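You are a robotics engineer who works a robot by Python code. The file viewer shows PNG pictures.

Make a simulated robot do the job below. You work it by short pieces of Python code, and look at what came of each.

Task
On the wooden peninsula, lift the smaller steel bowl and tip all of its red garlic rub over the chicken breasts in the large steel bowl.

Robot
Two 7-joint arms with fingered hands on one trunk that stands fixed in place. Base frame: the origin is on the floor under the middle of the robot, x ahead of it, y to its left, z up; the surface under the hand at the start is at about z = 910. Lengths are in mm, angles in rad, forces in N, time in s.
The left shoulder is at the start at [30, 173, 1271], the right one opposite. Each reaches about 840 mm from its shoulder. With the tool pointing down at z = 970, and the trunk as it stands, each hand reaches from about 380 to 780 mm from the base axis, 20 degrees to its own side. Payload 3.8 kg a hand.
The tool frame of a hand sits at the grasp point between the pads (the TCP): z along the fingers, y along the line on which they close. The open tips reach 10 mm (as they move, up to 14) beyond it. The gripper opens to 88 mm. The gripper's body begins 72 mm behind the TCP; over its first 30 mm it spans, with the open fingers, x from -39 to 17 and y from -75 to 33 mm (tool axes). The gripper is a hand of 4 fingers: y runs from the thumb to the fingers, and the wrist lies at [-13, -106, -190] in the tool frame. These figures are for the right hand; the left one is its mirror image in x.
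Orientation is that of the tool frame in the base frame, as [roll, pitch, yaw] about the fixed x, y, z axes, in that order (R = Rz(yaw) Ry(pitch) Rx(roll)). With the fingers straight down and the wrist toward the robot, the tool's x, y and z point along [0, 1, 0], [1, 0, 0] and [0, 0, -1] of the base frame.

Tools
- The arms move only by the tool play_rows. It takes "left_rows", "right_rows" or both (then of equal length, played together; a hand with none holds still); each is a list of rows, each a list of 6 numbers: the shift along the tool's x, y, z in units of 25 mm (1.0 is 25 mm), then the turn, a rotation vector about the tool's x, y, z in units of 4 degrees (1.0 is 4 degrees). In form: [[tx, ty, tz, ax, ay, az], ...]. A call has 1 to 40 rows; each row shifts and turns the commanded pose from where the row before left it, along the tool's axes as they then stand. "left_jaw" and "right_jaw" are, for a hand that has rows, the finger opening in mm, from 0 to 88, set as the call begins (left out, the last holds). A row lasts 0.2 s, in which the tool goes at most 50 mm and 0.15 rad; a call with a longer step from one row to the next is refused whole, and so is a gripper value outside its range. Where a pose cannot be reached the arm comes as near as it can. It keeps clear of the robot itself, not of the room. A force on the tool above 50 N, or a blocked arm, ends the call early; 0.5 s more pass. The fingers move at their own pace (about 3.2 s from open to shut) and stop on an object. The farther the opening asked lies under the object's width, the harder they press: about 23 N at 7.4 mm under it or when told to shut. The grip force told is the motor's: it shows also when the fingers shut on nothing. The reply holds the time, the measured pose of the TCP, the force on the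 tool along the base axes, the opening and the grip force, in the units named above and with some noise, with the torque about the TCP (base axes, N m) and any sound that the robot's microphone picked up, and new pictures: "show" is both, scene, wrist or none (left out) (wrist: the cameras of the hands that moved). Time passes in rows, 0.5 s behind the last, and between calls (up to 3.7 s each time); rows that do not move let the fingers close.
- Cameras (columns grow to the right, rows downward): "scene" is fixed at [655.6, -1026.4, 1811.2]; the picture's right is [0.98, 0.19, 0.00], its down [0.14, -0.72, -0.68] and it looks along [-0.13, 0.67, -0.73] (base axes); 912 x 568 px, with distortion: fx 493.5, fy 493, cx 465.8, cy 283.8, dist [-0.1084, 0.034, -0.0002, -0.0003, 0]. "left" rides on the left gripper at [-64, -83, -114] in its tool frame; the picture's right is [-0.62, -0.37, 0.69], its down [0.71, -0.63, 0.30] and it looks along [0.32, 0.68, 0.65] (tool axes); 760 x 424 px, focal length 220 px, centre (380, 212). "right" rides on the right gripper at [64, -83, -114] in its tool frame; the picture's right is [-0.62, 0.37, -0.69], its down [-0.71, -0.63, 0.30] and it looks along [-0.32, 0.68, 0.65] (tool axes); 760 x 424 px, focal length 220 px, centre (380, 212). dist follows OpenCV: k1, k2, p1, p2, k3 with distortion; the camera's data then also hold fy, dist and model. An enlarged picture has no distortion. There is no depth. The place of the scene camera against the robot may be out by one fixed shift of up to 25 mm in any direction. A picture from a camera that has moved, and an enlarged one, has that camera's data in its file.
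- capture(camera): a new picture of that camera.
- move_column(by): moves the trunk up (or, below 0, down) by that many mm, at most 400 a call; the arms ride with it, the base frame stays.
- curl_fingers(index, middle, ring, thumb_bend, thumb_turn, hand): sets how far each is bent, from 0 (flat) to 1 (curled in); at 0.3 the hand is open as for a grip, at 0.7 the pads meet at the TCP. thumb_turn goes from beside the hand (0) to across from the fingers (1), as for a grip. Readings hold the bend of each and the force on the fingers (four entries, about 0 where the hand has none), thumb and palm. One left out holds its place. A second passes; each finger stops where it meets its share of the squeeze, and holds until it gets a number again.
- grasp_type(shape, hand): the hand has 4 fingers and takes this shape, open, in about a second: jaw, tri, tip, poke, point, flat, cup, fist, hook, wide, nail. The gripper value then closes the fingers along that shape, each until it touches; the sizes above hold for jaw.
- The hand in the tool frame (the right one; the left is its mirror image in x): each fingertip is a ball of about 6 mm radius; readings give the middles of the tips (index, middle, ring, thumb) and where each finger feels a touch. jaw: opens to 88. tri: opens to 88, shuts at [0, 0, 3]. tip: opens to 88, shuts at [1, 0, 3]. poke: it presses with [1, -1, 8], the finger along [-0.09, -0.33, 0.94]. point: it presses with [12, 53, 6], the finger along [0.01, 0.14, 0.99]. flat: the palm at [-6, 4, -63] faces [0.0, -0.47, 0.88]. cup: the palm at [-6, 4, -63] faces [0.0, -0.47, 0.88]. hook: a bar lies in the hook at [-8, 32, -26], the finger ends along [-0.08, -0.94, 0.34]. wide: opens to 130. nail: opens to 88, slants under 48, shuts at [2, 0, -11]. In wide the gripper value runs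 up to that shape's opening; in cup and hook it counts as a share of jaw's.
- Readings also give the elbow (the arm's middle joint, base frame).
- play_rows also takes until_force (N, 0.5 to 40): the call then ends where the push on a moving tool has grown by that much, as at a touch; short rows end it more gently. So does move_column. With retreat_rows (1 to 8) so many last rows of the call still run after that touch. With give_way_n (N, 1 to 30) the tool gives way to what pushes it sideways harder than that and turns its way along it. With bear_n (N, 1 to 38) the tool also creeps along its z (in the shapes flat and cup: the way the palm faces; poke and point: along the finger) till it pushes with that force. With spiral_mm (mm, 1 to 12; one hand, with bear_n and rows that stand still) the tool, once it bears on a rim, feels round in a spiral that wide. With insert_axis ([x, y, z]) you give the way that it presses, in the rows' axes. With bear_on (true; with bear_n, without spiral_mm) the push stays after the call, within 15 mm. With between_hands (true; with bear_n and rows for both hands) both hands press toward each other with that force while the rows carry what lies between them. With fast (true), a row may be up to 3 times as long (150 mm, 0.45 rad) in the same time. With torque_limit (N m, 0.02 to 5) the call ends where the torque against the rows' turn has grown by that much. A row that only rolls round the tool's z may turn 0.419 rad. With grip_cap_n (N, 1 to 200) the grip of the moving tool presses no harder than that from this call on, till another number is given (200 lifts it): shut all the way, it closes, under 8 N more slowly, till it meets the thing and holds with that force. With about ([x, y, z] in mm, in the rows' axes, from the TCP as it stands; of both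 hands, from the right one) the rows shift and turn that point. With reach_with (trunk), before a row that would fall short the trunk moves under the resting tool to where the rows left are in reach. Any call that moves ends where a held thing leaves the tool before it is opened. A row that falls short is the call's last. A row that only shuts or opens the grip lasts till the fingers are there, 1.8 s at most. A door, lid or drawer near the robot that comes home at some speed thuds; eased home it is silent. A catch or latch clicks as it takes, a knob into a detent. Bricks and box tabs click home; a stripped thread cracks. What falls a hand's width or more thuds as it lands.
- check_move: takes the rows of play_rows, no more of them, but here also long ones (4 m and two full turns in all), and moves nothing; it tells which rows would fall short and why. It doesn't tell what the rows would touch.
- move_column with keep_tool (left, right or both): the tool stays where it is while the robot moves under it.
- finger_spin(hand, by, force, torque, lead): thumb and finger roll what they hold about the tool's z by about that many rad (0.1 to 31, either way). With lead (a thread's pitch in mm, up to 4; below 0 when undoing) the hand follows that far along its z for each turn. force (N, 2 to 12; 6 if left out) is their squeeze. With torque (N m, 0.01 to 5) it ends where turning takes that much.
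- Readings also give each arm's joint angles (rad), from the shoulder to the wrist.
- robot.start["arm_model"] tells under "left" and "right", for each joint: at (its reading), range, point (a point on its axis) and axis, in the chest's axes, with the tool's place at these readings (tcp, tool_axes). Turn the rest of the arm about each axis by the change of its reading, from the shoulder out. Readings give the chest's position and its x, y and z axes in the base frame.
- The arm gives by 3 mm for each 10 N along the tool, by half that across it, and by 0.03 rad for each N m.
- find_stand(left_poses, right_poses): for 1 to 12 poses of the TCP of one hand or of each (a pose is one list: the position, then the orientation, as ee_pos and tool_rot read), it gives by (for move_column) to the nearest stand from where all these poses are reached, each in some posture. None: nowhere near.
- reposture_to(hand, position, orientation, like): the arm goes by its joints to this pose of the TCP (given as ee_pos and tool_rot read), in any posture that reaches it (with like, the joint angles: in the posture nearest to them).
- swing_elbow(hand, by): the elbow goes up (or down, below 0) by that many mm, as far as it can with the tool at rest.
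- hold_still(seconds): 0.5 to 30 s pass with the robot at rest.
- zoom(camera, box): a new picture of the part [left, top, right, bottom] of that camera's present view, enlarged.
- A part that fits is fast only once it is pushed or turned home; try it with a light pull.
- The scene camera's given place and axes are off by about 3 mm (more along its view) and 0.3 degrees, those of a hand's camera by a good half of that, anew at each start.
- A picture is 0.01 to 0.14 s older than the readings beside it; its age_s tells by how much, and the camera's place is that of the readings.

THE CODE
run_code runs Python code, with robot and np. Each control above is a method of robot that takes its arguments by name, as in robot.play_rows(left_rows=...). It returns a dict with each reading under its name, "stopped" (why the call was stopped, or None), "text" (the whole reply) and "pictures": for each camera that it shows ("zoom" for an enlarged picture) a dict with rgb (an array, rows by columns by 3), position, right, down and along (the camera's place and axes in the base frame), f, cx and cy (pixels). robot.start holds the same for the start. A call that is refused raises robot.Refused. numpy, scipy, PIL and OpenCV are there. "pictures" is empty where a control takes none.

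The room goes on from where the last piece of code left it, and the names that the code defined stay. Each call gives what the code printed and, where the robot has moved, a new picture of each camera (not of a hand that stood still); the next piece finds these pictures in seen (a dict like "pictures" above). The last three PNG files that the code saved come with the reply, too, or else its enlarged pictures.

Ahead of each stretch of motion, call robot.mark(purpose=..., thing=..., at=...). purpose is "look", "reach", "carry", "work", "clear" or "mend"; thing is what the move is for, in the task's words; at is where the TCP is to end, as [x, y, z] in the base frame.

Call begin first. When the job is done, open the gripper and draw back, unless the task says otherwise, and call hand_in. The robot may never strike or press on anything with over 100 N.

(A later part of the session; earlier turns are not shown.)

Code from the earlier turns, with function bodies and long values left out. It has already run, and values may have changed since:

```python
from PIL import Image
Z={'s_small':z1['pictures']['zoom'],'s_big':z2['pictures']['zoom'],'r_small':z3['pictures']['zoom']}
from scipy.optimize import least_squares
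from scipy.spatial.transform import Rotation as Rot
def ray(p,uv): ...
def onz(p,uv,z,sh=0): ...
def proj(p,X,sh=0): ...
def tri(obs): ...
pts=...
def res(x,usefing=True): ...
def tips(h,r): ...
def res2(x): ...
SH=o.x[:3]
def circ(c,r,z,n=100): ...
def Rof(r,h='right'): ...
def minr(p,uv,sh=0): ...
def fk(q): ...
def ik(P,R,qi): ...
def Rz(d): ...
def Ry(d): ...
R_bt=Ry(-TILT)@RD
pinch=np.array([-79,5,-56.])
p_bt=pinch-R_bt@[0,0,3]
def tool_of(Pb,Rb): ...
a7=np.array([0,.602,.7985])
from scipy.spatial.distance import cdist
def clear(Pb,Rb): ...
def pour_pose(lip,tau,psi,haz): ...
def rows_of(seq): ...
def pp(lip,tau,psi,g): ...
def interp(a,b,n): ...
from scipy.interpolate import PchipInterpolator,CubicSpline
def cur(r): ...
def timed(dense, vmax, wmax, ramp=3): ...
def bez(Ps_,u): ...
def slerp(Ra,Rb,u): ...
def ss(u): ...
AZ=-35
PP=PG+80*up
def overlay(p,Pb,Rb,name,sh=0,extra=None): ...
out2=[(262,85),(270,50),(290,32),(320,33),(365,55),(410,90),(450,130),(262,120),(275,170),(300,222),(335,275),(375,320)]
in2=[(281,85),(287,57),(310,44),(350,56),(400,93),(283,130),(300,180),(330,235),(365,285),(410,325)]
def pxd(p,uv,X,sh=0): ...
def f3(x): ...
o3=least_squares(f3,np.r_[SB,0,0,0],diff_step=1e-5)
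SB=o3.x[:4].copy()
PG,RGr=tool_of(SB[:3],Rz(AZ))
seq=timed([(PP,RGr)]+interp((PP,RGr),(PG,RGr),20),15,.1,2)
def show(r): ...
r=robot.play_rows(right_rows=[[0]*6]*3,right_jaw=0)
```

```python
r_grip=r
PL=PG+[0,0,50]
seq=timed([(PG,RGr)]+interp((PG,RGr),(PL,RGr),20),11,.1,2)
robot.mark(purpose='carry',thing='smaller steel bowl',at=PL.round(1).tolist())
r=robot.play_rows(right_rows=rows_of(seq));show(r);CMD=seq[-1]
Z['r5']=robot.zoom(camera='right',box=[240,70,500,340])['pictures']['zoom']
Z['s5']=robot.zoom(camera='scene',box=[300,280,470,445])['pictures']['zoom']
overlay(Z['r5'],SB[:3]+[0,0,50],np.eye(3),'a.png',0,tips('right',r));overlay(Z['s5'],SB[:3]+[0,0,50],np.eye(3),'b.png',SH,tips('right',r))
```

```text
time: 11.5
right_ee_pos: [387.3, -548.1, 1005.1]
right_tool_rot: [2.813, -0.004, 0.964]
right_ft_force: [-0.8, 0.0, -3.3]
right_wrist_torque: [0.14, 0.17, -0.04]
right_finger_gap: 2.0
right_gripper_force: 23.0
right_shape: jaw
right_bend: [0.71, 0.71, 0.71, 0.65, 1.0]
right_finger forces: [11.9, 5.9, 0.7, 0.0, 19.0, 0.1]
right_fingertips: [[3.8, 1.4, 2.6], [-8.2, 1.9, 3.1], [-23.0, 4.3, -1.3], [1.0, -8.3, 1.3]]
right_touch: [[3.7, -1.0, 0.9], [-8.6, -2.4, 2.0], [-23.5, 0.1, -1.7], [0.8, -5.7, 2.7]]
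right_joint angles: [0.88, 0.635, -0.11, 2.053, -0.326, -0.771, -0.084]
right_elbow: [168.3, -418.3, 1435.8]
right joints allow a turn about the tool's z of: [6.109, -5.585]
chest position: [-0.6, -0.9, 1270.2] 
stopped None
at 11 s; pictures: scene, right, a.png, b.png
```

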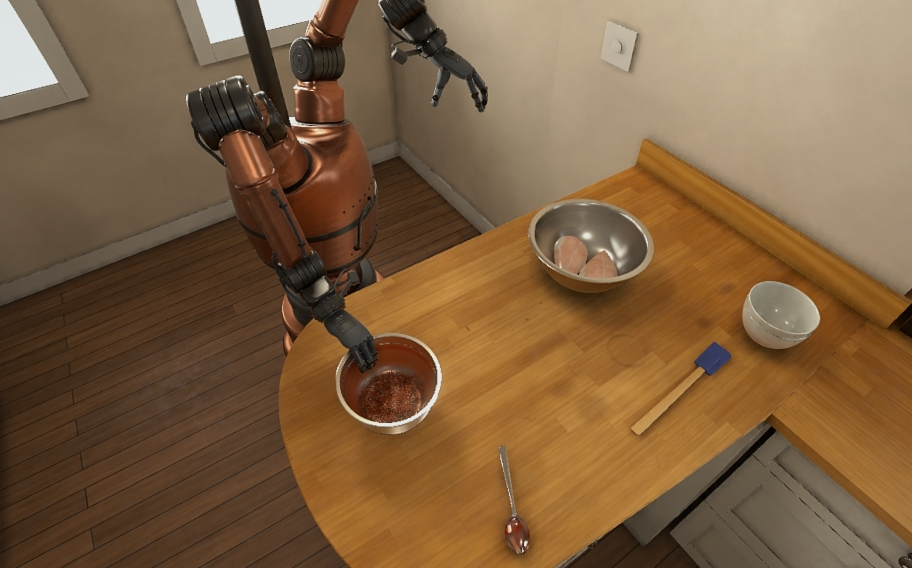

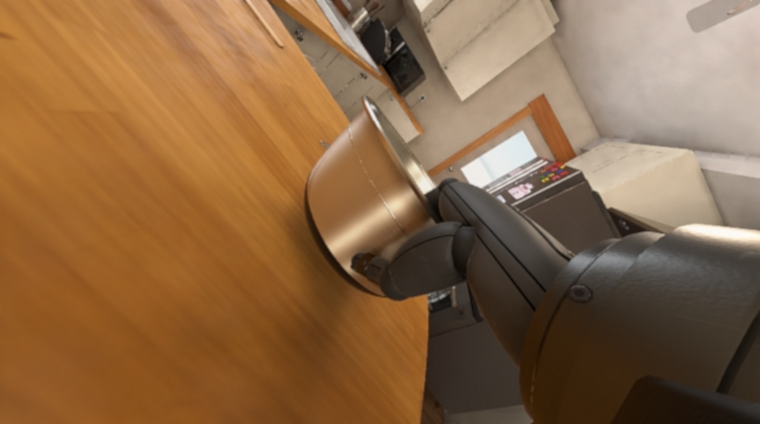

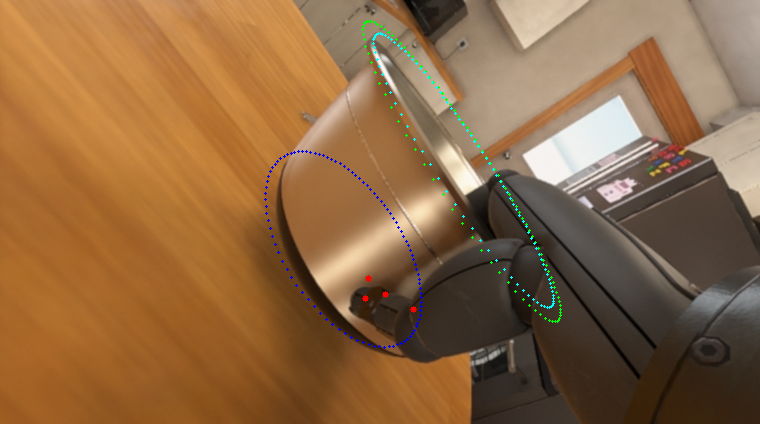

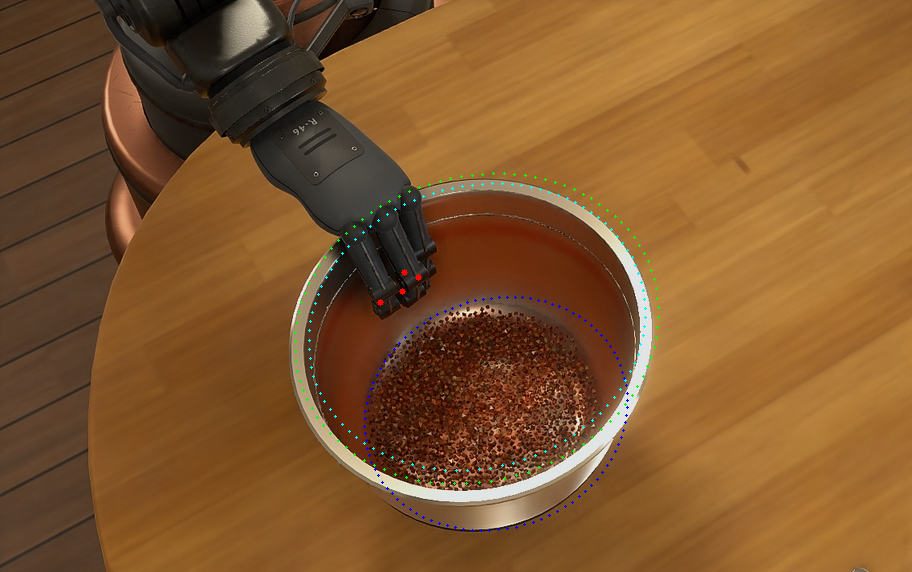

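```python
def fitbowl(r,obs,x0=np.zeros(6)):
    P,R=cur(r)
    def pose(x):
        Rb=R@R_bt0.T@Rot.from_rotvec(np.radians(x[:3])).as_matrix()
        return P+R@[0,-3.5,2]+x[3:]-Rb@pinch,Rb
    def f(x):
        Pb,Rb=pose(x-1);out=[]
        for p,uv,sh in obs: out+=list(pxd(p,uv,circ([0,0],93.2,-1,720)@Rb.T+Pb,sh))
        return np.r_[out,(x[3:]-1)/1.5]
    o=least_squares(f,x0+1,diff_step=1e-3)
    print('rot deg',(o.x[:3]-1).round(1),'shift',(o.x[3:]-1).round(1),'rms',o.fun.std().round(2))
    return pose(o.x-1)
R_bt0=R_bt.copy();p_bt0=p_bt.copy()
Pb,Rb=fitbowl(r,[(Z['s5'],[(289,360),(297,300),(325,255),(440,184),(480,179),(550,191),(610,231),(645,290),(653,335),(635,405),(590,460),(520,495),(455,504),(390,491),(330,452),(300,405)],SH),(Z['r5'],[(375,40),(390,46),(420,85),(450,132),(478,178),(372,55),(395,100),(430,160),(465,208)],0)])
print(Pb,Rb.round(3))
overlay(Z['r5'],Pb,Rb,'a.png');overlay(Z['s5'],Pb,Rb,'b.png',SH)
P,R=cur(r);R_bt=Rb.T@R;p_bt=Rb.T@(P-Pb)
for psi in [78,85]:
  for haz in [14,20]:
    seq=[CMD];cl=[]
    for tau,lx,ly,lz,n in [(15,700,-270,1130,10),(40,765,-170,1100,5),(65,785,-135,1060,5),(90,788,-130,1030,5),(110,788,-130,1022,4),(138,788,-130,1028,5)]:
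        Pb_,Rb_,g=pour_pose([lx,ly,lz],tau,psi,haz);seq+=interp(seq[-1],tool_of(Pb_,Rb_),n);cl.append(clear(Pb_,Rb_))
    q=np.array(r['right_joint angles']);Q=[]
    for a in seq[1:]:
        q,e=ik(*a,q);Q.append(q)
    Q=np.array(Q)
    c=robot.check_move(right_rows=rows_of(seq));print(psi,haz,round(g),np.min(cl,0),'q4min %.2f q5 %.2f %.2f q6max %.2f q7min %.2f'%(Q[:,3].min(),Q[:,4].min(),Q[:,4].max(),Q[:,5].max(),Q[:,6].min()),c['text'].split('\n')[0][:150])
```

```text
rot deg [ 1.3  4.4 -3.1] shift [-0.2 -0.1  0.8] rms 1.02
[ 446.78541375 -602.7136888  1052.150538  ] [[ 0.788  0.614  0.048]
 [-0.611  0.789 -0.069]
 [-0.081  0.025  0.996]]
78 14 134 [ 43   4 106  23] q4min 1.07 q5 -2.84 -0.36 q6max 0.38 q7min -2.01 every row is in reach
78 20 140 [ 43   4 106  24] q4min 0.90 q5 -2.84 -0.38 q6max 0.18 q7min -2.98 every row is in reach
85 14 130 [35  4 86 24] q4min 1.11 q5 -1.70 -0.21 q6max -0.22 q7min -2.27 every row is in reach
85 20 136 [35  4 86 25] q4min 0.93 q5 -1.94 -0.38 q6max -0.25 q7min -2.55 every row is in reach
at 11 s; pictures: scene, a.png, b.png
```

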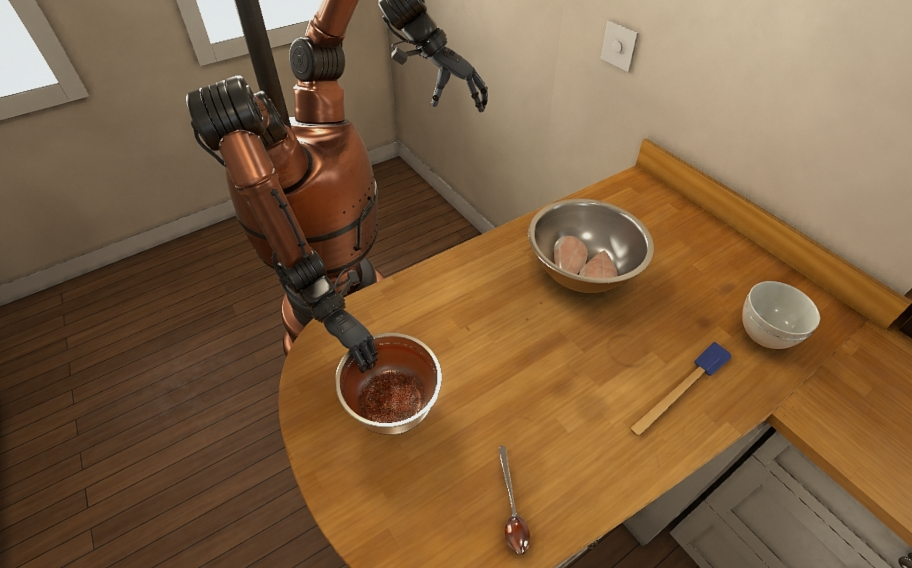

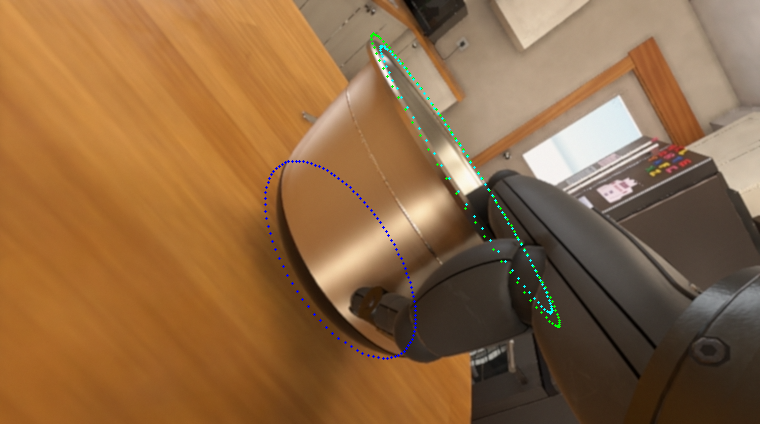

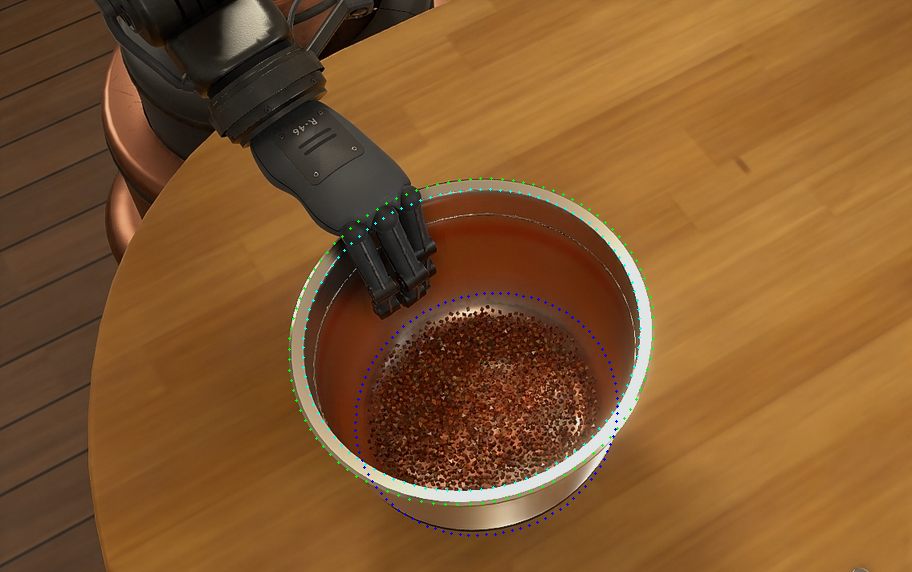

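```python
PSI=85;HAZ=19
def spline(keys,n=200):
    d=[max(np.linalg.norm(b[0]-a[0]),200*Rot.from_matrix(a[1].T@b[1]).magnitude()) for a,b in zip(keys[:-1],keys[1:])]
    t=np.r_[0,np.cumsum(d)];Pf=CubicSpline(t,[k[0] for k in keys],bc_type='natural')
    qs=Rot.from_matrix([k[1] for k in keys]).as_quat()
    for i in range(1,len(qs)):
        if qs[i]@qs[i-1]<0: qs[i]*=-1
    Qf=CubicSpline(t,qs,bc_type='natural')
    return [(Pf(x),Rot.from_quat(Qf(x)).as_matrix()) for x in np.linspace(0,t[-1],n)]
def bowl_of(P,R):
    Rb=R@R_bt.T;return P-Rb@p_bt,Rb
def K(lip,tau,haz=None): return tool_of(*pour_pose(lip,tau,PSI,HAZ if haz is None else haz)[:2])
keys=[CMD,tool_of(np.array([545,-520,1112.]),Rz(-22)),K([690,-280,1138],14,9),K([762,-180,1115],37,17),K([787,-142,1080],60)]
seq=timed(spline(keys),27,.075,4)
print(len(seq))
q=np.array(r['right_joint angles'])
for a in seq[::2]:
    q,e=ik(*a,q);print(a[0].round(),round(np.degrees(np.arccos(bowl_of(*a)[1][2,2]))),clear(*bowl_of(*a)),q.round(2))
rest=spline([seq[-1],K([790,-135,1033],90),K([790,-135,1024],110),K([790,-130,1030],138)],41-len(seq)+1)[1:]
c=robot.check_move(right_rows=rows_of(seq+rest));print(c['text'])
if c['text'].startswith('every') and min(clear(*bowl_of(*a))[3] for a in seq)>28:
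    robot.mark(purpose='carry',thing='smaller steel bowl',at=seq[-1][0].round(1).tolist())
    r=robot.play_rows(right_rows=rows_of(seq));show(r);CMD=seq[-1];print(CMD[0])
    Z['r6']=robot.zoom(camera='right',box=[240,70,500,340])['pictures']['zoom']
    Z['s6']=robot.zoom(camera='scene',box=[470,130,690,310])['pictures']['zoom']
    Z['l6']=robot.zoom(camera='left',box=[350,50,600,250])['pictures']['zoom']
    Pb,Rb=bowl_of(*cur(r))
    overlay(Z['r6'],Pb,Rb,'a.png');overlay(Z['s6'],Pb,Rb,'b.png',SH);overlay(Z['l6'],Pb,Rb,'c.png')
```

```text
33
[ 386. -547. 1004.] 5 (391, 6, 125, 356) [ 0.88  0.64 -0.11  2.05 -0.32 -0.78 -0.09]
[ 395. -541. 1010.] 4 (385, 6, 131, 344) [ 0.86  0.63 -0.1   2.05 -0.32 -0.77 -0.1 ]
[ 424. -521. 1028.] 3 (367, 6, 149, 309) [ 0.82  0.61 -0.08  2.05 -0.35 -0.75 -0.11]
[ 463. -495. 1051.] 1 (345, 6, 170, 264) [ 0.77  0.58 -0.04  2.02 -0.4  -0.7  -0.13]
[ 499. -472. 1069.] 1 (321, 4, 187, 217) [ 0.73  0.58 -0.    1.96 -0.5  -0.62 -0.12]
[ 532. -452. 1082.] 4 (291, 4, 200, 177) [ 0.72  0.6   0.05  1.87 -0.64 -0.53 -0.09]
[ 563. -433. 1091.] 6 (264, 4, 210, 140) [ 0.72  0.63  0.13  1.77 -0.82 -0.43 -0.03]
[ 594. -413. 1100.] 10 (238, 4, 218, 105) [ 0.73  0.68  0.22  1.66 -1.06 -0.33  0.07]
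[ 628. -393. 1107.] 13 (212, 4, 225, 74) [ 0.66  0.74  0.23  1.52 -1.41 -0.28  0.33]
[ 663. -370. 1113.] 18 (188, 4, 231, 47) [ 0.52  0.8   0.11  1.38 -1.68 -0.32  0.56]
[ 698. -347. 1119.] 24 (168, 4, 229, 35) [ 0.4   0.88  0.03  1.23 -1.82 -0.36  0.65]
[ 728. -325. 1123.] 31 (154, 8, 224, 33) [ 0.34  0.95 -0.    1.11 -1.89 -0.37  0.64]
[ 751. -306. 1126.] 38 (141, 8, 215, 34) [ 0.31  1.01  0.02  1.03 -1.92 -0.35  0.53]
[ 767. -289. 1127.] 45 (133, 8, 205, 36) [ 0.31  1.05  0.09  0.98 -1.91 -0.32  0.35]
[ 780. -275. 1129.] 53 (127, 8, 195, 38) [ 0.34  1.1   0.2   0.95 -1.89 -0.28  0.12]
[ 789. -264. 1129.] 58 (116, 6, 187, 40) [ 0.36  1.13  0.28  0.93 -1.88 -0.26 -0.05]
[ 791. -260. 1130.] 60 (112, 6, 185, 41) [ 0.36  1.15  0.3   0.92 -1.88 -0.26 -0.1 ]
every row is in reach
right fingertips at the last pose, as now bent (base frame): [[719.0, -163.0, 1129.0], [714.0, -156.0, 1137.0], [706.0, -144.0, 1143.0], [711.0, -169.0, 1134.0]]
time: 18.3
right_ee_pos: [790.5, -258.4, 1131.2]
right_tool_rot: [2.975, 1.056, 2.589]
right_ft_force: [-0.4, -0.1, -2.9]
right_wrist_torque: [-0.16, 0.14, -0.01]
right_finger_gap: 1.8
right_gripper_force: 23.4
right_shape: jaw
right_bend: [0.72, 0.71, 0.7, 0.65, 1.0]
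right_finger forces: [9.0, 7.6, 6.1, 0.0, 21.3, 0.0]
right_fingertips: [[3.2, 1.8, 1.9], [-7.4, 3.2, 3.1], [-22.1, 6.1, -0.1], [-1.2, -8.1, 0.6]]
right_touch: [[2.2, -1.8, 1.1], [-7.5, -1.1, 1.4], [-24.1, 4.3, -1.0], [0.5, -5.2, 2.0]]
right_joint angles: [0.445, 1.161, 0.497, 0.955, -2.08, -0.169, -0.054]
right_elbow: [313.6, -318.3, 1325.4]
right joints allow a turn about the tool's z of: [0.0, -0.698]
chest position: [-0.4, -0.5, 1270.2] 
stopped None
[ 791.47991886 -260.48735918 1129.70202088]
at 19 s; pictures: scene, right, a.png, b.png, c.png
```

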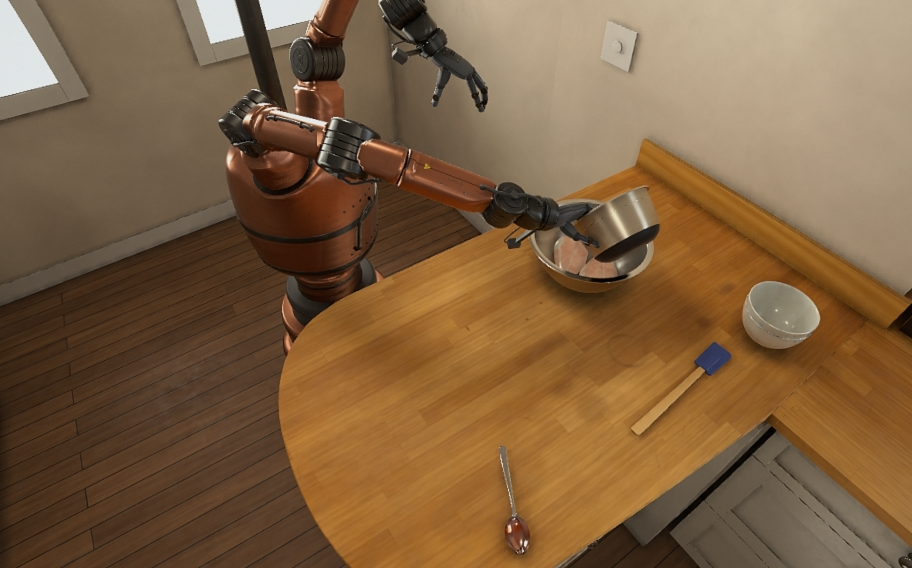

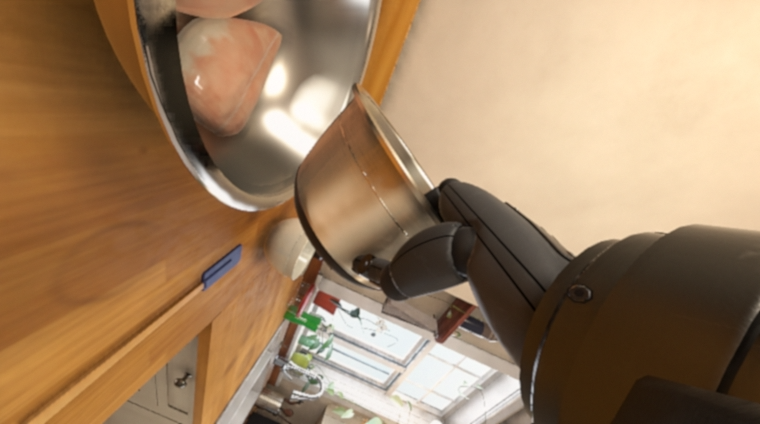

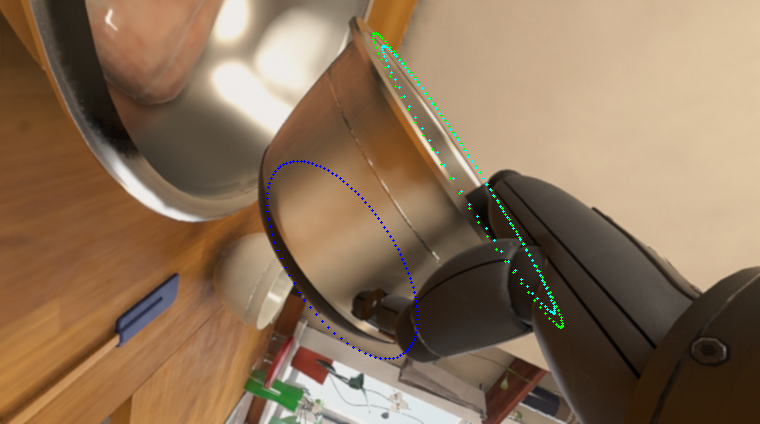

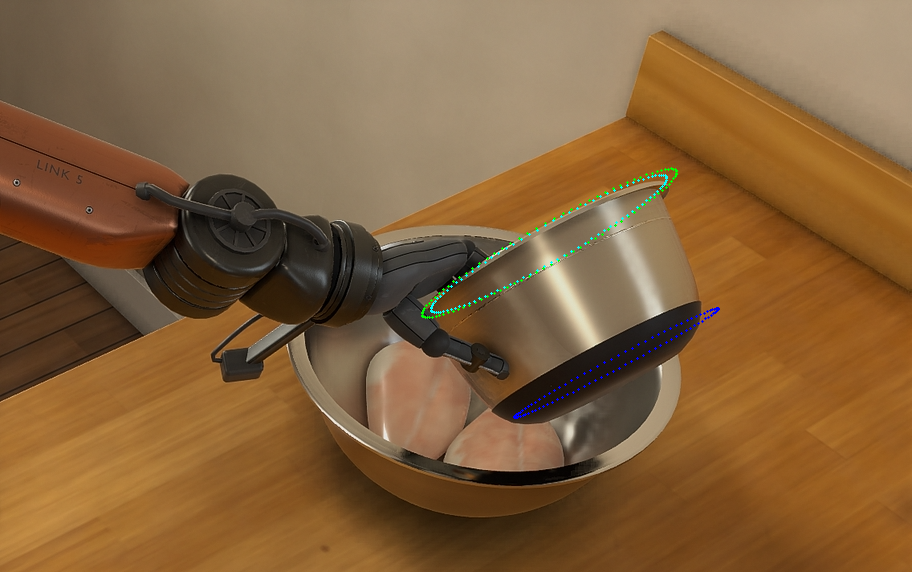

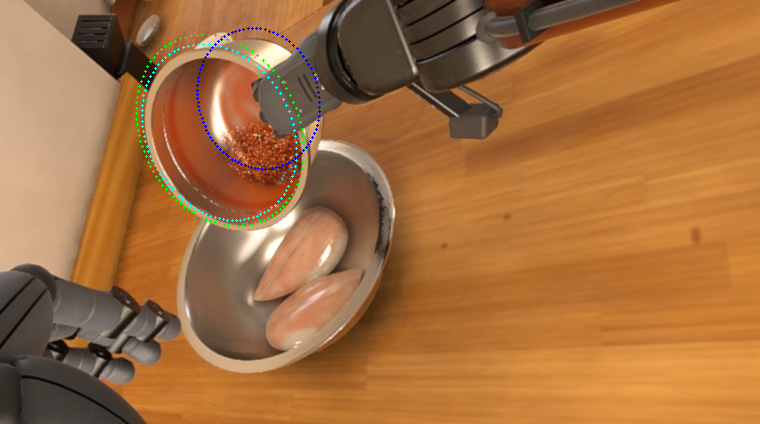

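```python
Pb,Rb=fitbowl(r,[(Z['l6'],[(144,120),(152,80),(175,54),(205,45),(240,53),(310,165),(298,203),(272,225),(240,230),(200,215),(165,180),(148,148)],0),(Z['r6'],[(355,17),(380,42),(420,88),(450,130),(480,178),(375,68),(410,130),(440,180),(465,215)],0),(Z['s6'],[(668,186),(650,181),(600,198),(540,232),(480,268),(440,297)],SH)],np.array([0,4,6,0,0,0.]))
overlay(Z['r6'],Pb,Rb,'a.png');overlay(Z['s6'],Pb,Rb,'b.png',SH);overlay(Z['l6'],Pb,Rb,'c.png',0,np.array([[790,-128,945],[815,-148,948],[755,-105,948]]))
P,R=cur(r);R_bt1,p_bt1=R_bt.copy(),p_bt.copy();R_bt=Rb.T@R;p_bt=Rb.T@(P-Pb)
def state(Pb,Rb):
    d=Rb.T@[0,0,-1];psi=np.degrees(np.arctan2(d[1],d[0]));a=Rb@R_bt@a7
    return (Pb+Rb@Rz(psi)@[87,0,0]).round(),round(np.degrees(np.arccos(Rb[2,2]))),round(psi),round(np.degrees(np.arctan2(Rb[1,2],Rb[0,2]))),round(np.degrees(np.arctan2(a[1],a[0])))
print(state(Pb,Rb),clear(Pb,Rb))
for PSI in [76,80,85]:
  for HAZ in [19,24]:
    keys=[CMD,K([803,-152,1035],88),K([800,-142,1022],110),K([782,-122,1030],136)]
    seq=timed(spline(keys),10,.04,3);q=np.array(r['right_joint angles']);Q=[]
    for a in seq[::2]: q,e=ik(*a,q);Q.append(q)
    Q=np.array(Q);cl=[clear(*bowl_of(*a)) for a in seq]
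    c=robot.check_move(right_rows=rows_of(seq)[:40]);print(PSI,HAZ,len(seq),np.min(cl,0),'q4min %.2f q5 %.2f %.2f q6max %.2f q7min %.2f'%(Q[:,3].min(),Q[:,4].min(),Q[:,4].max(),Q[:,5].max(),Q[:,6].min()),c['text'].split('\n')[0][:150])
```

```text
rot deg [1.1 4.7 3.7] shift [-1.2 -1.6  0.2] rms 1.15
(array([ 783., -139., 1072.]), 61, 78, 132, 19) (112, 6, 186, 37)
76 19 38 [ 49   4 107  29] q4min 0.92 q5 -2.84 -1.71 q6max 0.10 q7min -2.98 every row is in reach
76 24 39 [ 49   4 107  30] q4min 0.84 q5 -2.79 -2.09 q6max -0.04 q7min -2.62 every row is in reach
80 19 38 [45  4 95 29] q4min 0.92 q5 -2.84 -1.59 q6max 0.03 q7min -2.98 every row is in reach
80 24 39 [45  4 95 29] q4min 0.84 q5 -2.66 -2.09 q6max -0.12 q7min -2.49 every row is in reach
85 19 38 [39  3 80 29] q4min 0.92 q5 -2.84 -1.85 q6max -0.04 q7min -2.84 every row is in reach
85 24 39 [39  3 80 29] q4min 0.83 q5 -2.48 -2.09 q6max -0.19 q7min -2.40 every row is in reach
at 19 s; pictures: scene, a.png, b.png, c.png
```

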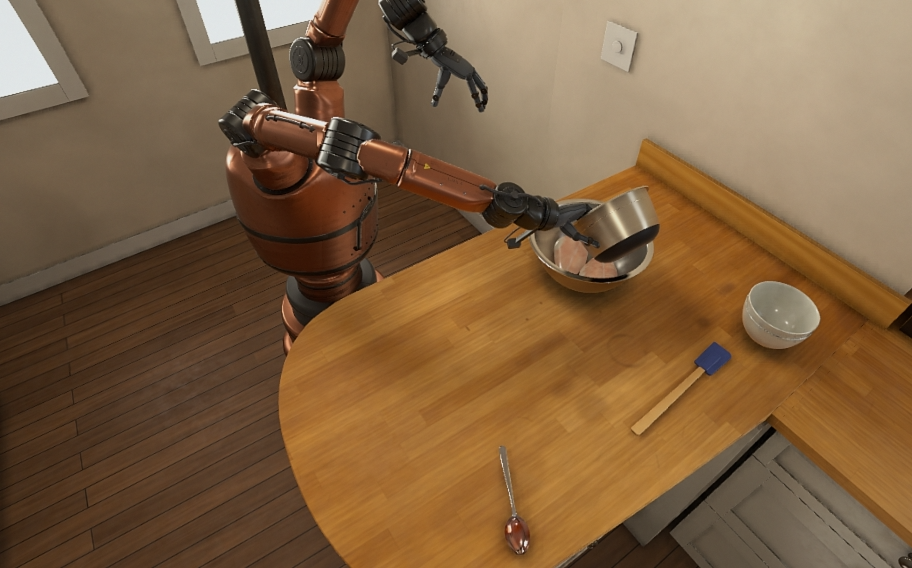

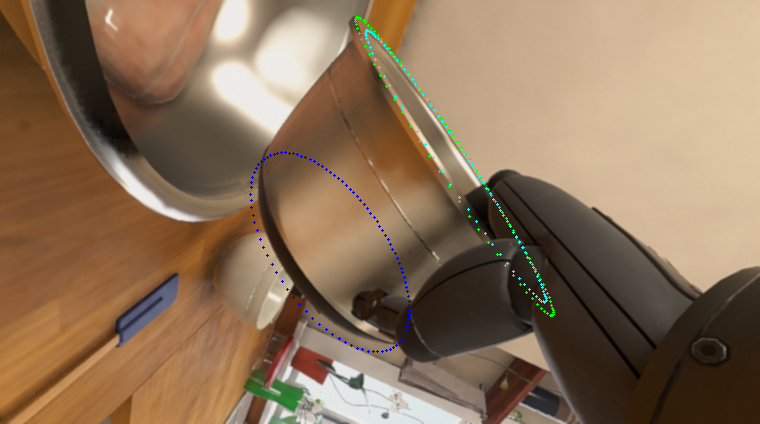

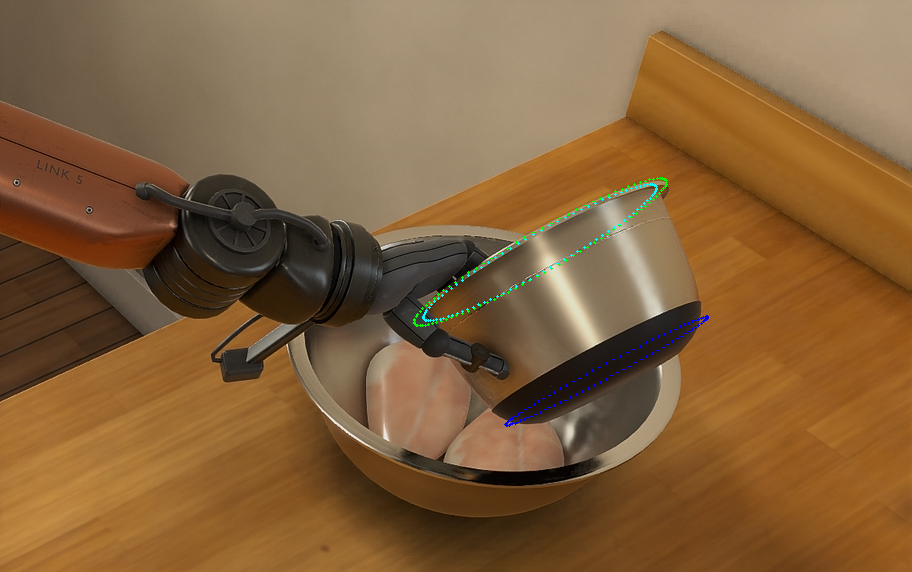

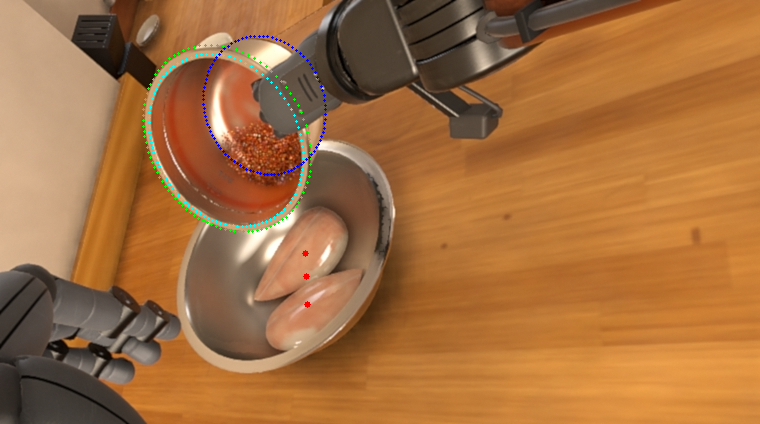

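```python
PSI=83;HAZ=22
keys=[CMD,K([803,-147,1055],78,21),K([814,-149,1034],94),K([812,-146,1024],108)]
seq=timed(spline(keys),9,.036,3)
rest=spline([seq[-1],K([802,-138,1024],122),K([792,-130,1030],138)],41-len(seq)+1)[1:]
q=np.array(r['right_joint angles'])
for a in (seq+rest)[::3]:
    q,e=ik(*a,q);print(state(*bowl_of(*a)),clear(*bowl_of(*a)),q.round(2))
c=robot.check_move(right_rows=rows_of(seq+rest));print(len(seq),c['text'])
def look3(n):
    Z['r'+n]=robot.zoom(camera='right',box=[180,20,500,340])['pictures']['zoom']
    Z['s'+n]=robot.zoom(camera='scene',box=[470,130,690,310])['pictures']['zoom']
    Z['l'+n]=robot.zoom(camera='left',box=[350,70,560,240])['pictures']['zoom']
    Pb,Rb=bowl_of(*cur(r))
    overlay(Z['r'+n],Pb,Rb,'a.png');Image.fromarray(Z['s'+n]['rgb']).save('b.png');Image.fromarray(Z['l'+n]['rgb']).save('c.png')
if c['text'].startswith('every') and min(clear(*bowl_of(*a))[3] for a in seq)>22:
    robot.mark(purpose='work',thing='red garlic rub over the chicken breasts',at=seq[-1][0].round(1).tolist())
    r=robot.play_rows(right_rows=rows_of(seq));show(r);CMD=seq[-1];print(CMD[0],state(*bowl_of(*cur(r))))
    look3('7')
```

```text
(array([ 783., -141., 1071.]), 60, 78, 132, 19) (112, 6, 185, 34) [ 0.42  1.17  0.44  0.92 -2.09 -0.2  -0.  ]
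(array([ 786., -142., 1069.]), 63, 79, 134, 19) (107, 6, 179, 35) [ 0.46  1.2   0.55  0.92 -2.1  -0.18 -0.12]
(array([ 793., -144., 1064.]), 69, 81, 136, 20) (95, 6, 167, 36) [ 0.53  1.28  0.73  0.9  -2.13 -0.16 -0.34]
(array([ 799., -146., 1059.]), 75, 83, 138, 21) (85, 6, 156, 37) [ 0.57  1.35  0.88  0.88 -2.17 -0.17 -0.52]
(array([ 806., -148., 1052.]), 80, 83, 140, 21) (76, 6, 145, 37) [ 0.6   1.42  0.99  0.86 -2.22 -0.19 -0.69]
(array([ 811., -149., 1043.]), 87, 83, 141, 22) (68, 6, 135, 37) [ 0.63  1.49  1.11  0.86 -2.26 -0.2  -0.87]
(array([ 814., -149., 1036.]), 93, 83, 141, 22) (62, 6, 125, 38) [ 0.67  1.57  1.23  0.89 -2.32 -0.2  -1.05]
(array([ 814., -148., 1029.]), 99, 83, 141, 22) (57, 6, 117, 42) [ 0.71  1.66  1.36  0.94 -2.38 -0.18 -1.23]
(array([ 813., -147., 1025.]), 105, 83, 141, 22) (54, 6, 110, 49) [ 0.75  1.75  1.48  1.   -2.45 -0.17 -1.4 ]
(array([ 812., -146., 1024.]), 108, 83, 141, 22) (52, 6, 107, 52) [ 0.77  1.79  1.53  1.03 -2.49 -0.17 -1.47]
(array([ 807., -142., 1023.]), 115, 83, 140, 22) (51, 6, 102, 60) [ 0.81  1.9   1.63  1.12 -2.58 -0.16 -1.64]
(array([ 802., -138., 1024.]), 122, 83, 139, 22) (50, 6, 99, 59) [ 0.83  2.    1.7   1.18 -2.66 -0.17 -1.78]
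(array([ 798., -134., 1026.]), 129, 83, 137, 22) (45, 3, 96, 59) [ 0.86  2.04  1.68  1.23 -2.46 -0.22 -2.13]
(array([ 794., -131., 1029.]), 136, 83, 135, 22) (40, 3, 85, 57) [ 0.87  2.04  1.6   1.26 -2.22 -0.3  -2.47]
28 every row is in reach
right fingertips at the last pose, as now bent (base frame): [[719.0, -159.0, 1131.0], [715.0, -152.0, 1139.0], [707.0, -140.0, 1145.0], [712.0, -164.0, 1136.0]]
time: 25.2
right_ee_pos: [782.0, -215.4, 1129.7]
right_tool_rot: [-0.579, 1.234, -0.855]
right_ft_force: [-0.3, 0.8, -3.5]
right_wrist_torque: [-0.23, 0.11, -0.01]
right_finger_gap: 1.0
right_gripper_force: 22.8
right_shape: jaw
right_bend: [0.72, 0.71, 0.71, 0.65, 1.0]
right_finger forces: [8.2, 8.8, 6.7, 0.0, 20.5, 0.1]
right_fingertips: [[5.7, 0.9, 1.9], [-11.3, 2.2, 3.4], [-22.9, 3.5, -1.6], [-0.3, -8.9, 0.9]]
right_touch: [[7.3, -2.6, 2.5], [-12.3, -1.4, 2.7], [-25.5, 1.1, 1.1], [0.5, -5.4, 0.5]]
right_joint angles: [0.775, 1.78, 1.513, 1.049, -2.424, -0.169, -1.522]
right_elbow: [279.8, -330.8, 1136.7]
right joints allow a turn about the tool's z of: [0.698, -0.698]
chest position: [1.7, -1.0, 1270.2] 
stopped None
[ 781.63706571 -217.53277493 1127.08058918] (array([ 812., -144., 1027.]), 108, 83, 141, 22)
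at 26 s; pictures: scene, right, a.png, b.png, c.png
```

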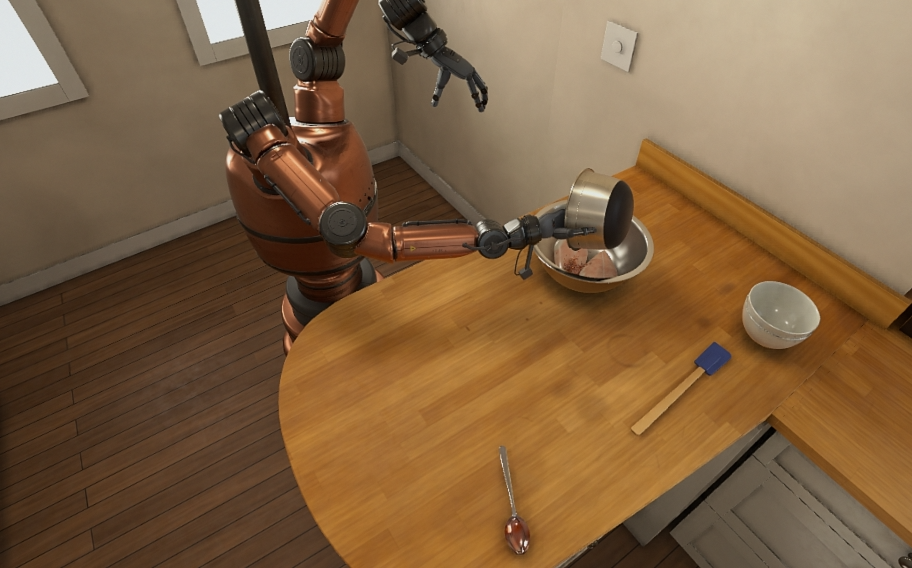

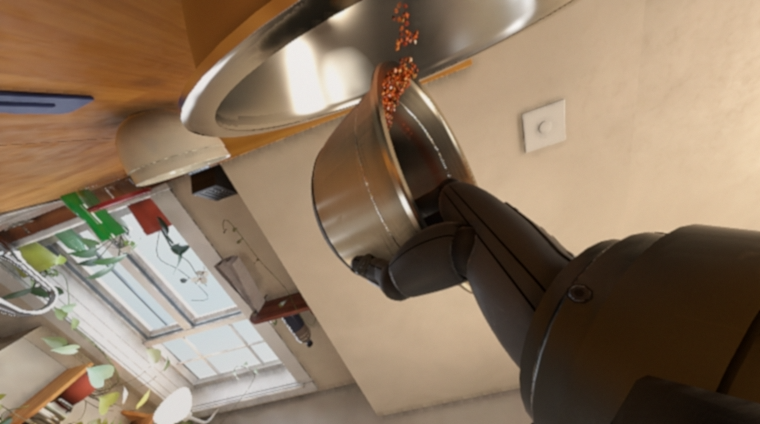

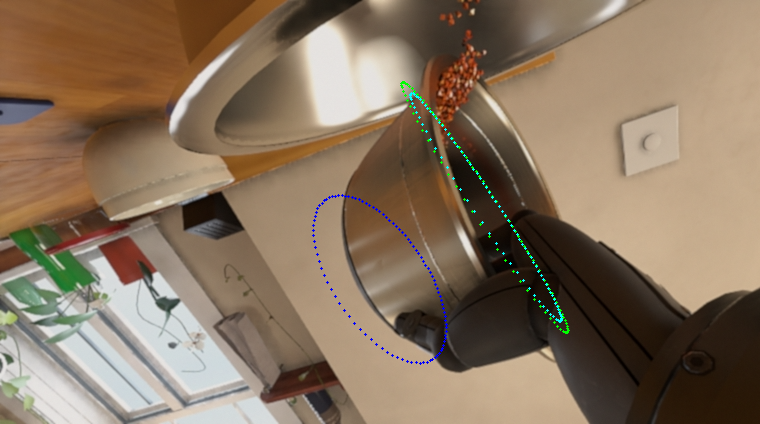

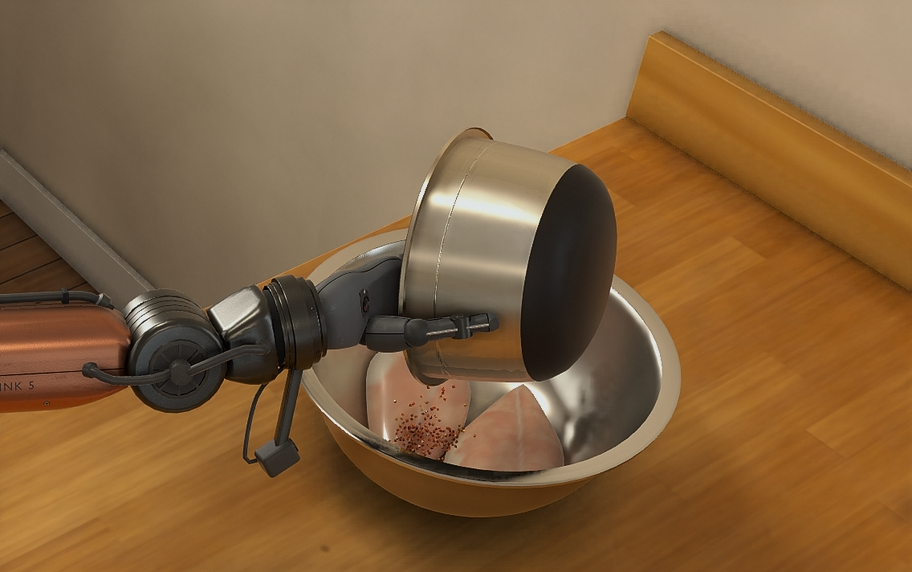

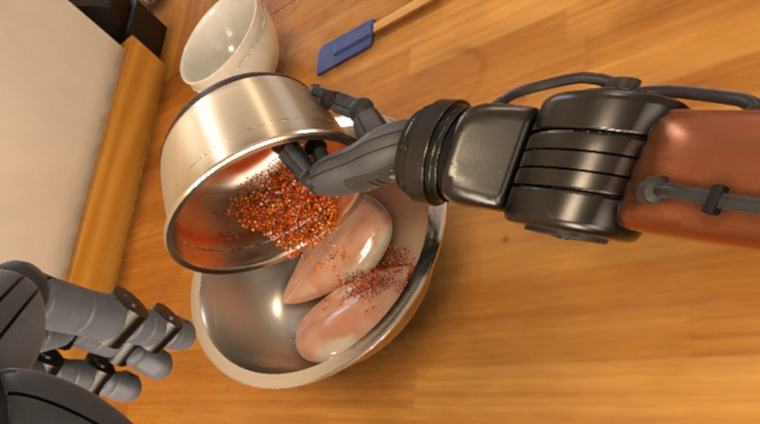

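```python
Pb,Rb=fitbowl(r,[(Z['l7'],[(164,235),(175,205),(205,175),(250,150),(300,136),(170,255),(190,270),(230,274),(270,265)],0),(Z['r7'],[(440,55),(424,70),(423,110),(435,160),(455,215),(478,272),(490,85),(520,125),(542,170),(557,220)],0),(Z['s7'],[(478,127),(450,145),(420,195),(405,250),(399,300),(408,365),(430,386)],SH)],np.array([0,-14,6,0,0,0.]))
P,R=cur(r);R_bt=Rb.T@R;p_bt=Rb.T@(P-Pb)
print(state(Pb,Rb),clear(Pb,Rb),onz(Z['l7'],[(365,282)],945))
look3('8')
```

```text
rot deg [  2.7 -12.8   4.4] shift [-2.3 -2.5  0.5] rms 1.61
(array([ 781., -138., 1021.]), 104, 77, 159, 22) (52, 6, 109, 49) [[ 760.23782744 -138.35658379  945.        ]]
at 28 s; pictures: a.png, b.png, c.png
```

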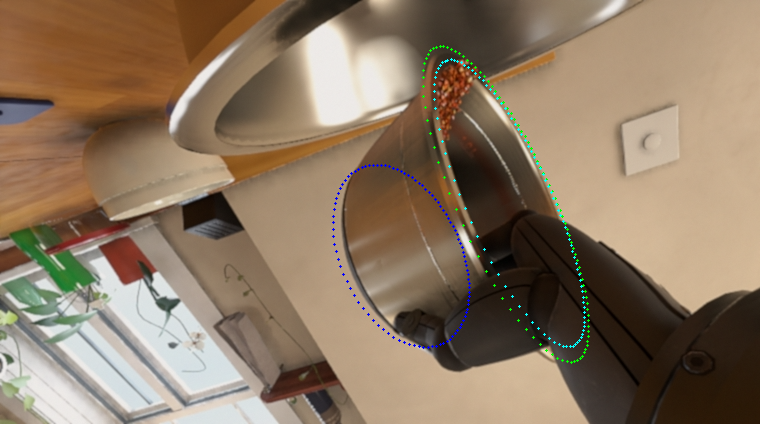

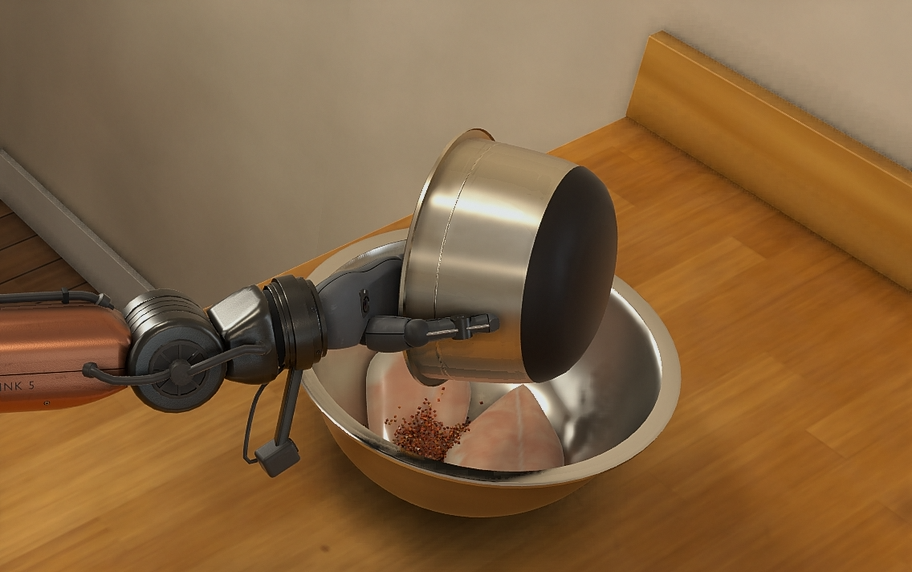

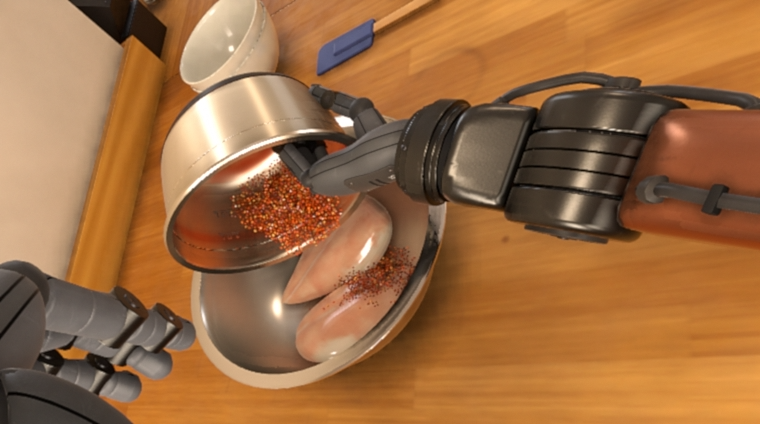

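```python
cands={}
for PSI in [74,79]:
  for HAZ in [12,18,22]:
    keys=[CMD,K([812,-138,1034],106,(22+HAZ)/2),K([832,-134,1042],112),K([812,-118,1042],122),K([795,-110,1042],136)]
    seq=timed(spline(keys),9,.025,3);q=np.array(r['right_joint angles']);Q=[]
    for a in seq[::2]: q,e=ik(*a,q);Q.append(q)
    Q=np.array(Q);cl=[clear(*bowl_of(*a)) for a in seq];cands[PSI,HAZ]=seq
    c=robot.check_move(right_rows=rows_of(seq)[:40]);print(PSI,HAZ,len(seq),np.min(cl,0),'q4min %.2f q5 %.2f %.2f q6max %.2f q7min %.2f'%(Q[:,3].min(),Q[:,4].min(),Q[:,4].max(),Q[:,5].max(),Q[:,6].min()),fk(q)[2][3].round(),c['text'].split('\n')[0][:150])
```

```text
74 12 32 [28  6 80 46] q4min 0.94 q5 -2.69 -1.70 q6max -0.03 q7min -2.95 [ 265. -281. 1075.] every row is in reach
74 18 30 [27  6 80 46] q4min 0.83 q5 -2.58 -2.08 q6max -0.16 q7min -2.62 [ 262. -287. 1075.] every row is in reach
74 22 30 [27  6 80 46] q4min 0.72 q5 -2.55 -2.34 q6max -0.18 q7min -2.35 [ 262. -288. 1076.] every row is in reach
79 12 32 [15  6 68 46] q4min 0.88 q5 -2.55 -1.86 q6max -0.15 q7min -2.80 [ 270. -274. 1078.] every row is in reach
79 18 30 [16  6 68 46] q4min 0.76 q5 -2.50 -2.14 q6max -0.18 q7min -2.51 [ 267. -279. 1077.] every row is in reach
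79 22 30 [16  6 68 46] q4min 0.62 q5 -2.51 -2.36 q6max -0.18 q7min -2.28 [ 267. -280. 1079.] every row is in reach
at 28 s; pictures: scene
```

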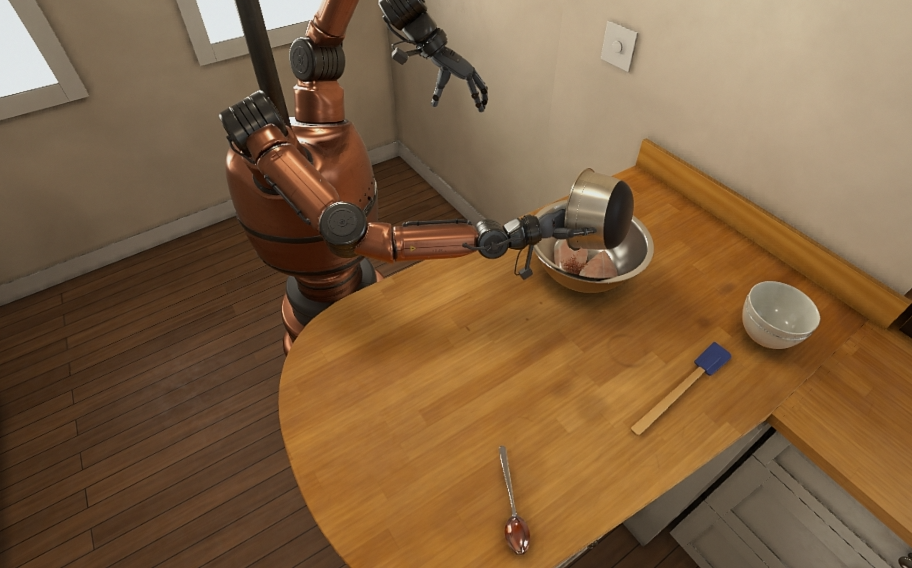

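```python
PSI=74;HAZ=20
keys=[CMD,K([812,-138,1033],105,21),K([832,-134,1040],109),K([815,-122,1040],114),K([800,-113,1040],122),K([798,-113,1043],135)]
seq=timed(spline(keys),8,.024,3);cl=[clear(*bowl_of(*a)) for a in seq]
rows=rows_of(seq)+[[0]*6]*3
c=robot.check_move(right_rows=rows);print(len(rows),np.min(cl,0),c['text'])
if c['text'].startswith('every') and np.min(cl,0)[0]>20:
    robot.mark(purpose='work',thing='red garlic rub over the chicken breasts',at=seq[-1][0].round(1).tolist())
    r=robot.play_rows(right_rows=rows);show(r);CMD=seq[-1];print(CMD[0],state(*bowl_of(*cur(r))))
    look3('9')
```

```text
35 [27  6 84 46] every row is in reach
right fingertips at the last pose, as now bent (base frame): [[738.0, -160.0, 1154.0], [734.0, -154.0, 1162.0], [722.0, -142.0, 1169.0], [730.0, -165.0, 1159.0]]
time: 34.7
right_ee_pos: [734.7, -158.8, 1156.5]
right_tool_rot: [-0.305, 0.708, -0.788]
right_ft_force: [0.5, -0.2, -1.9]
right_mean force: [-0.26, -0.09, -2.61]
right_wrist_torque: [-0.16, 0.09, 0.01]
right_finger_gap: 2.0
right_gripper_force: 22.8
right_shape: jaw
right_bend: [0.71, 0.71, 0.71, 0.65, 1.0]
right_finger forces: [9.7, 9.8, 2.8, 0.1, 19.9, 0.1]
right_fingertips: [[6.9, 2.7, 1.9], [-10.3, 3.9, 2.7], [-22.3, 5.1, -1.8], [0.8, -8.5, 0.2]]
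right_touch: [[7.0, -0.7, 1.8], [-9.4, -0.3, 2.8], [-23.8, 2.1, -1.9], [1.2, -3.9, 1.3]]
right_joint angles: [0.759, 1.92, 1.442, 1.129, -1.936, -0.576, -2.58]
right_elbow: [274.8, -302.2, 1100.6]
right joints allow a turn about the tool's z of: [0.524, -0.175]
chest position: [1.6, -1.1, 1270.3] 
stopped None
[ 734.00886801 -158.5016666  1153.97967141] (array([ 799., -113., 1046.]), 135, 74, 151, 20)
at 35 s; pictures: scene, right, a.png, b.png, c.png
```

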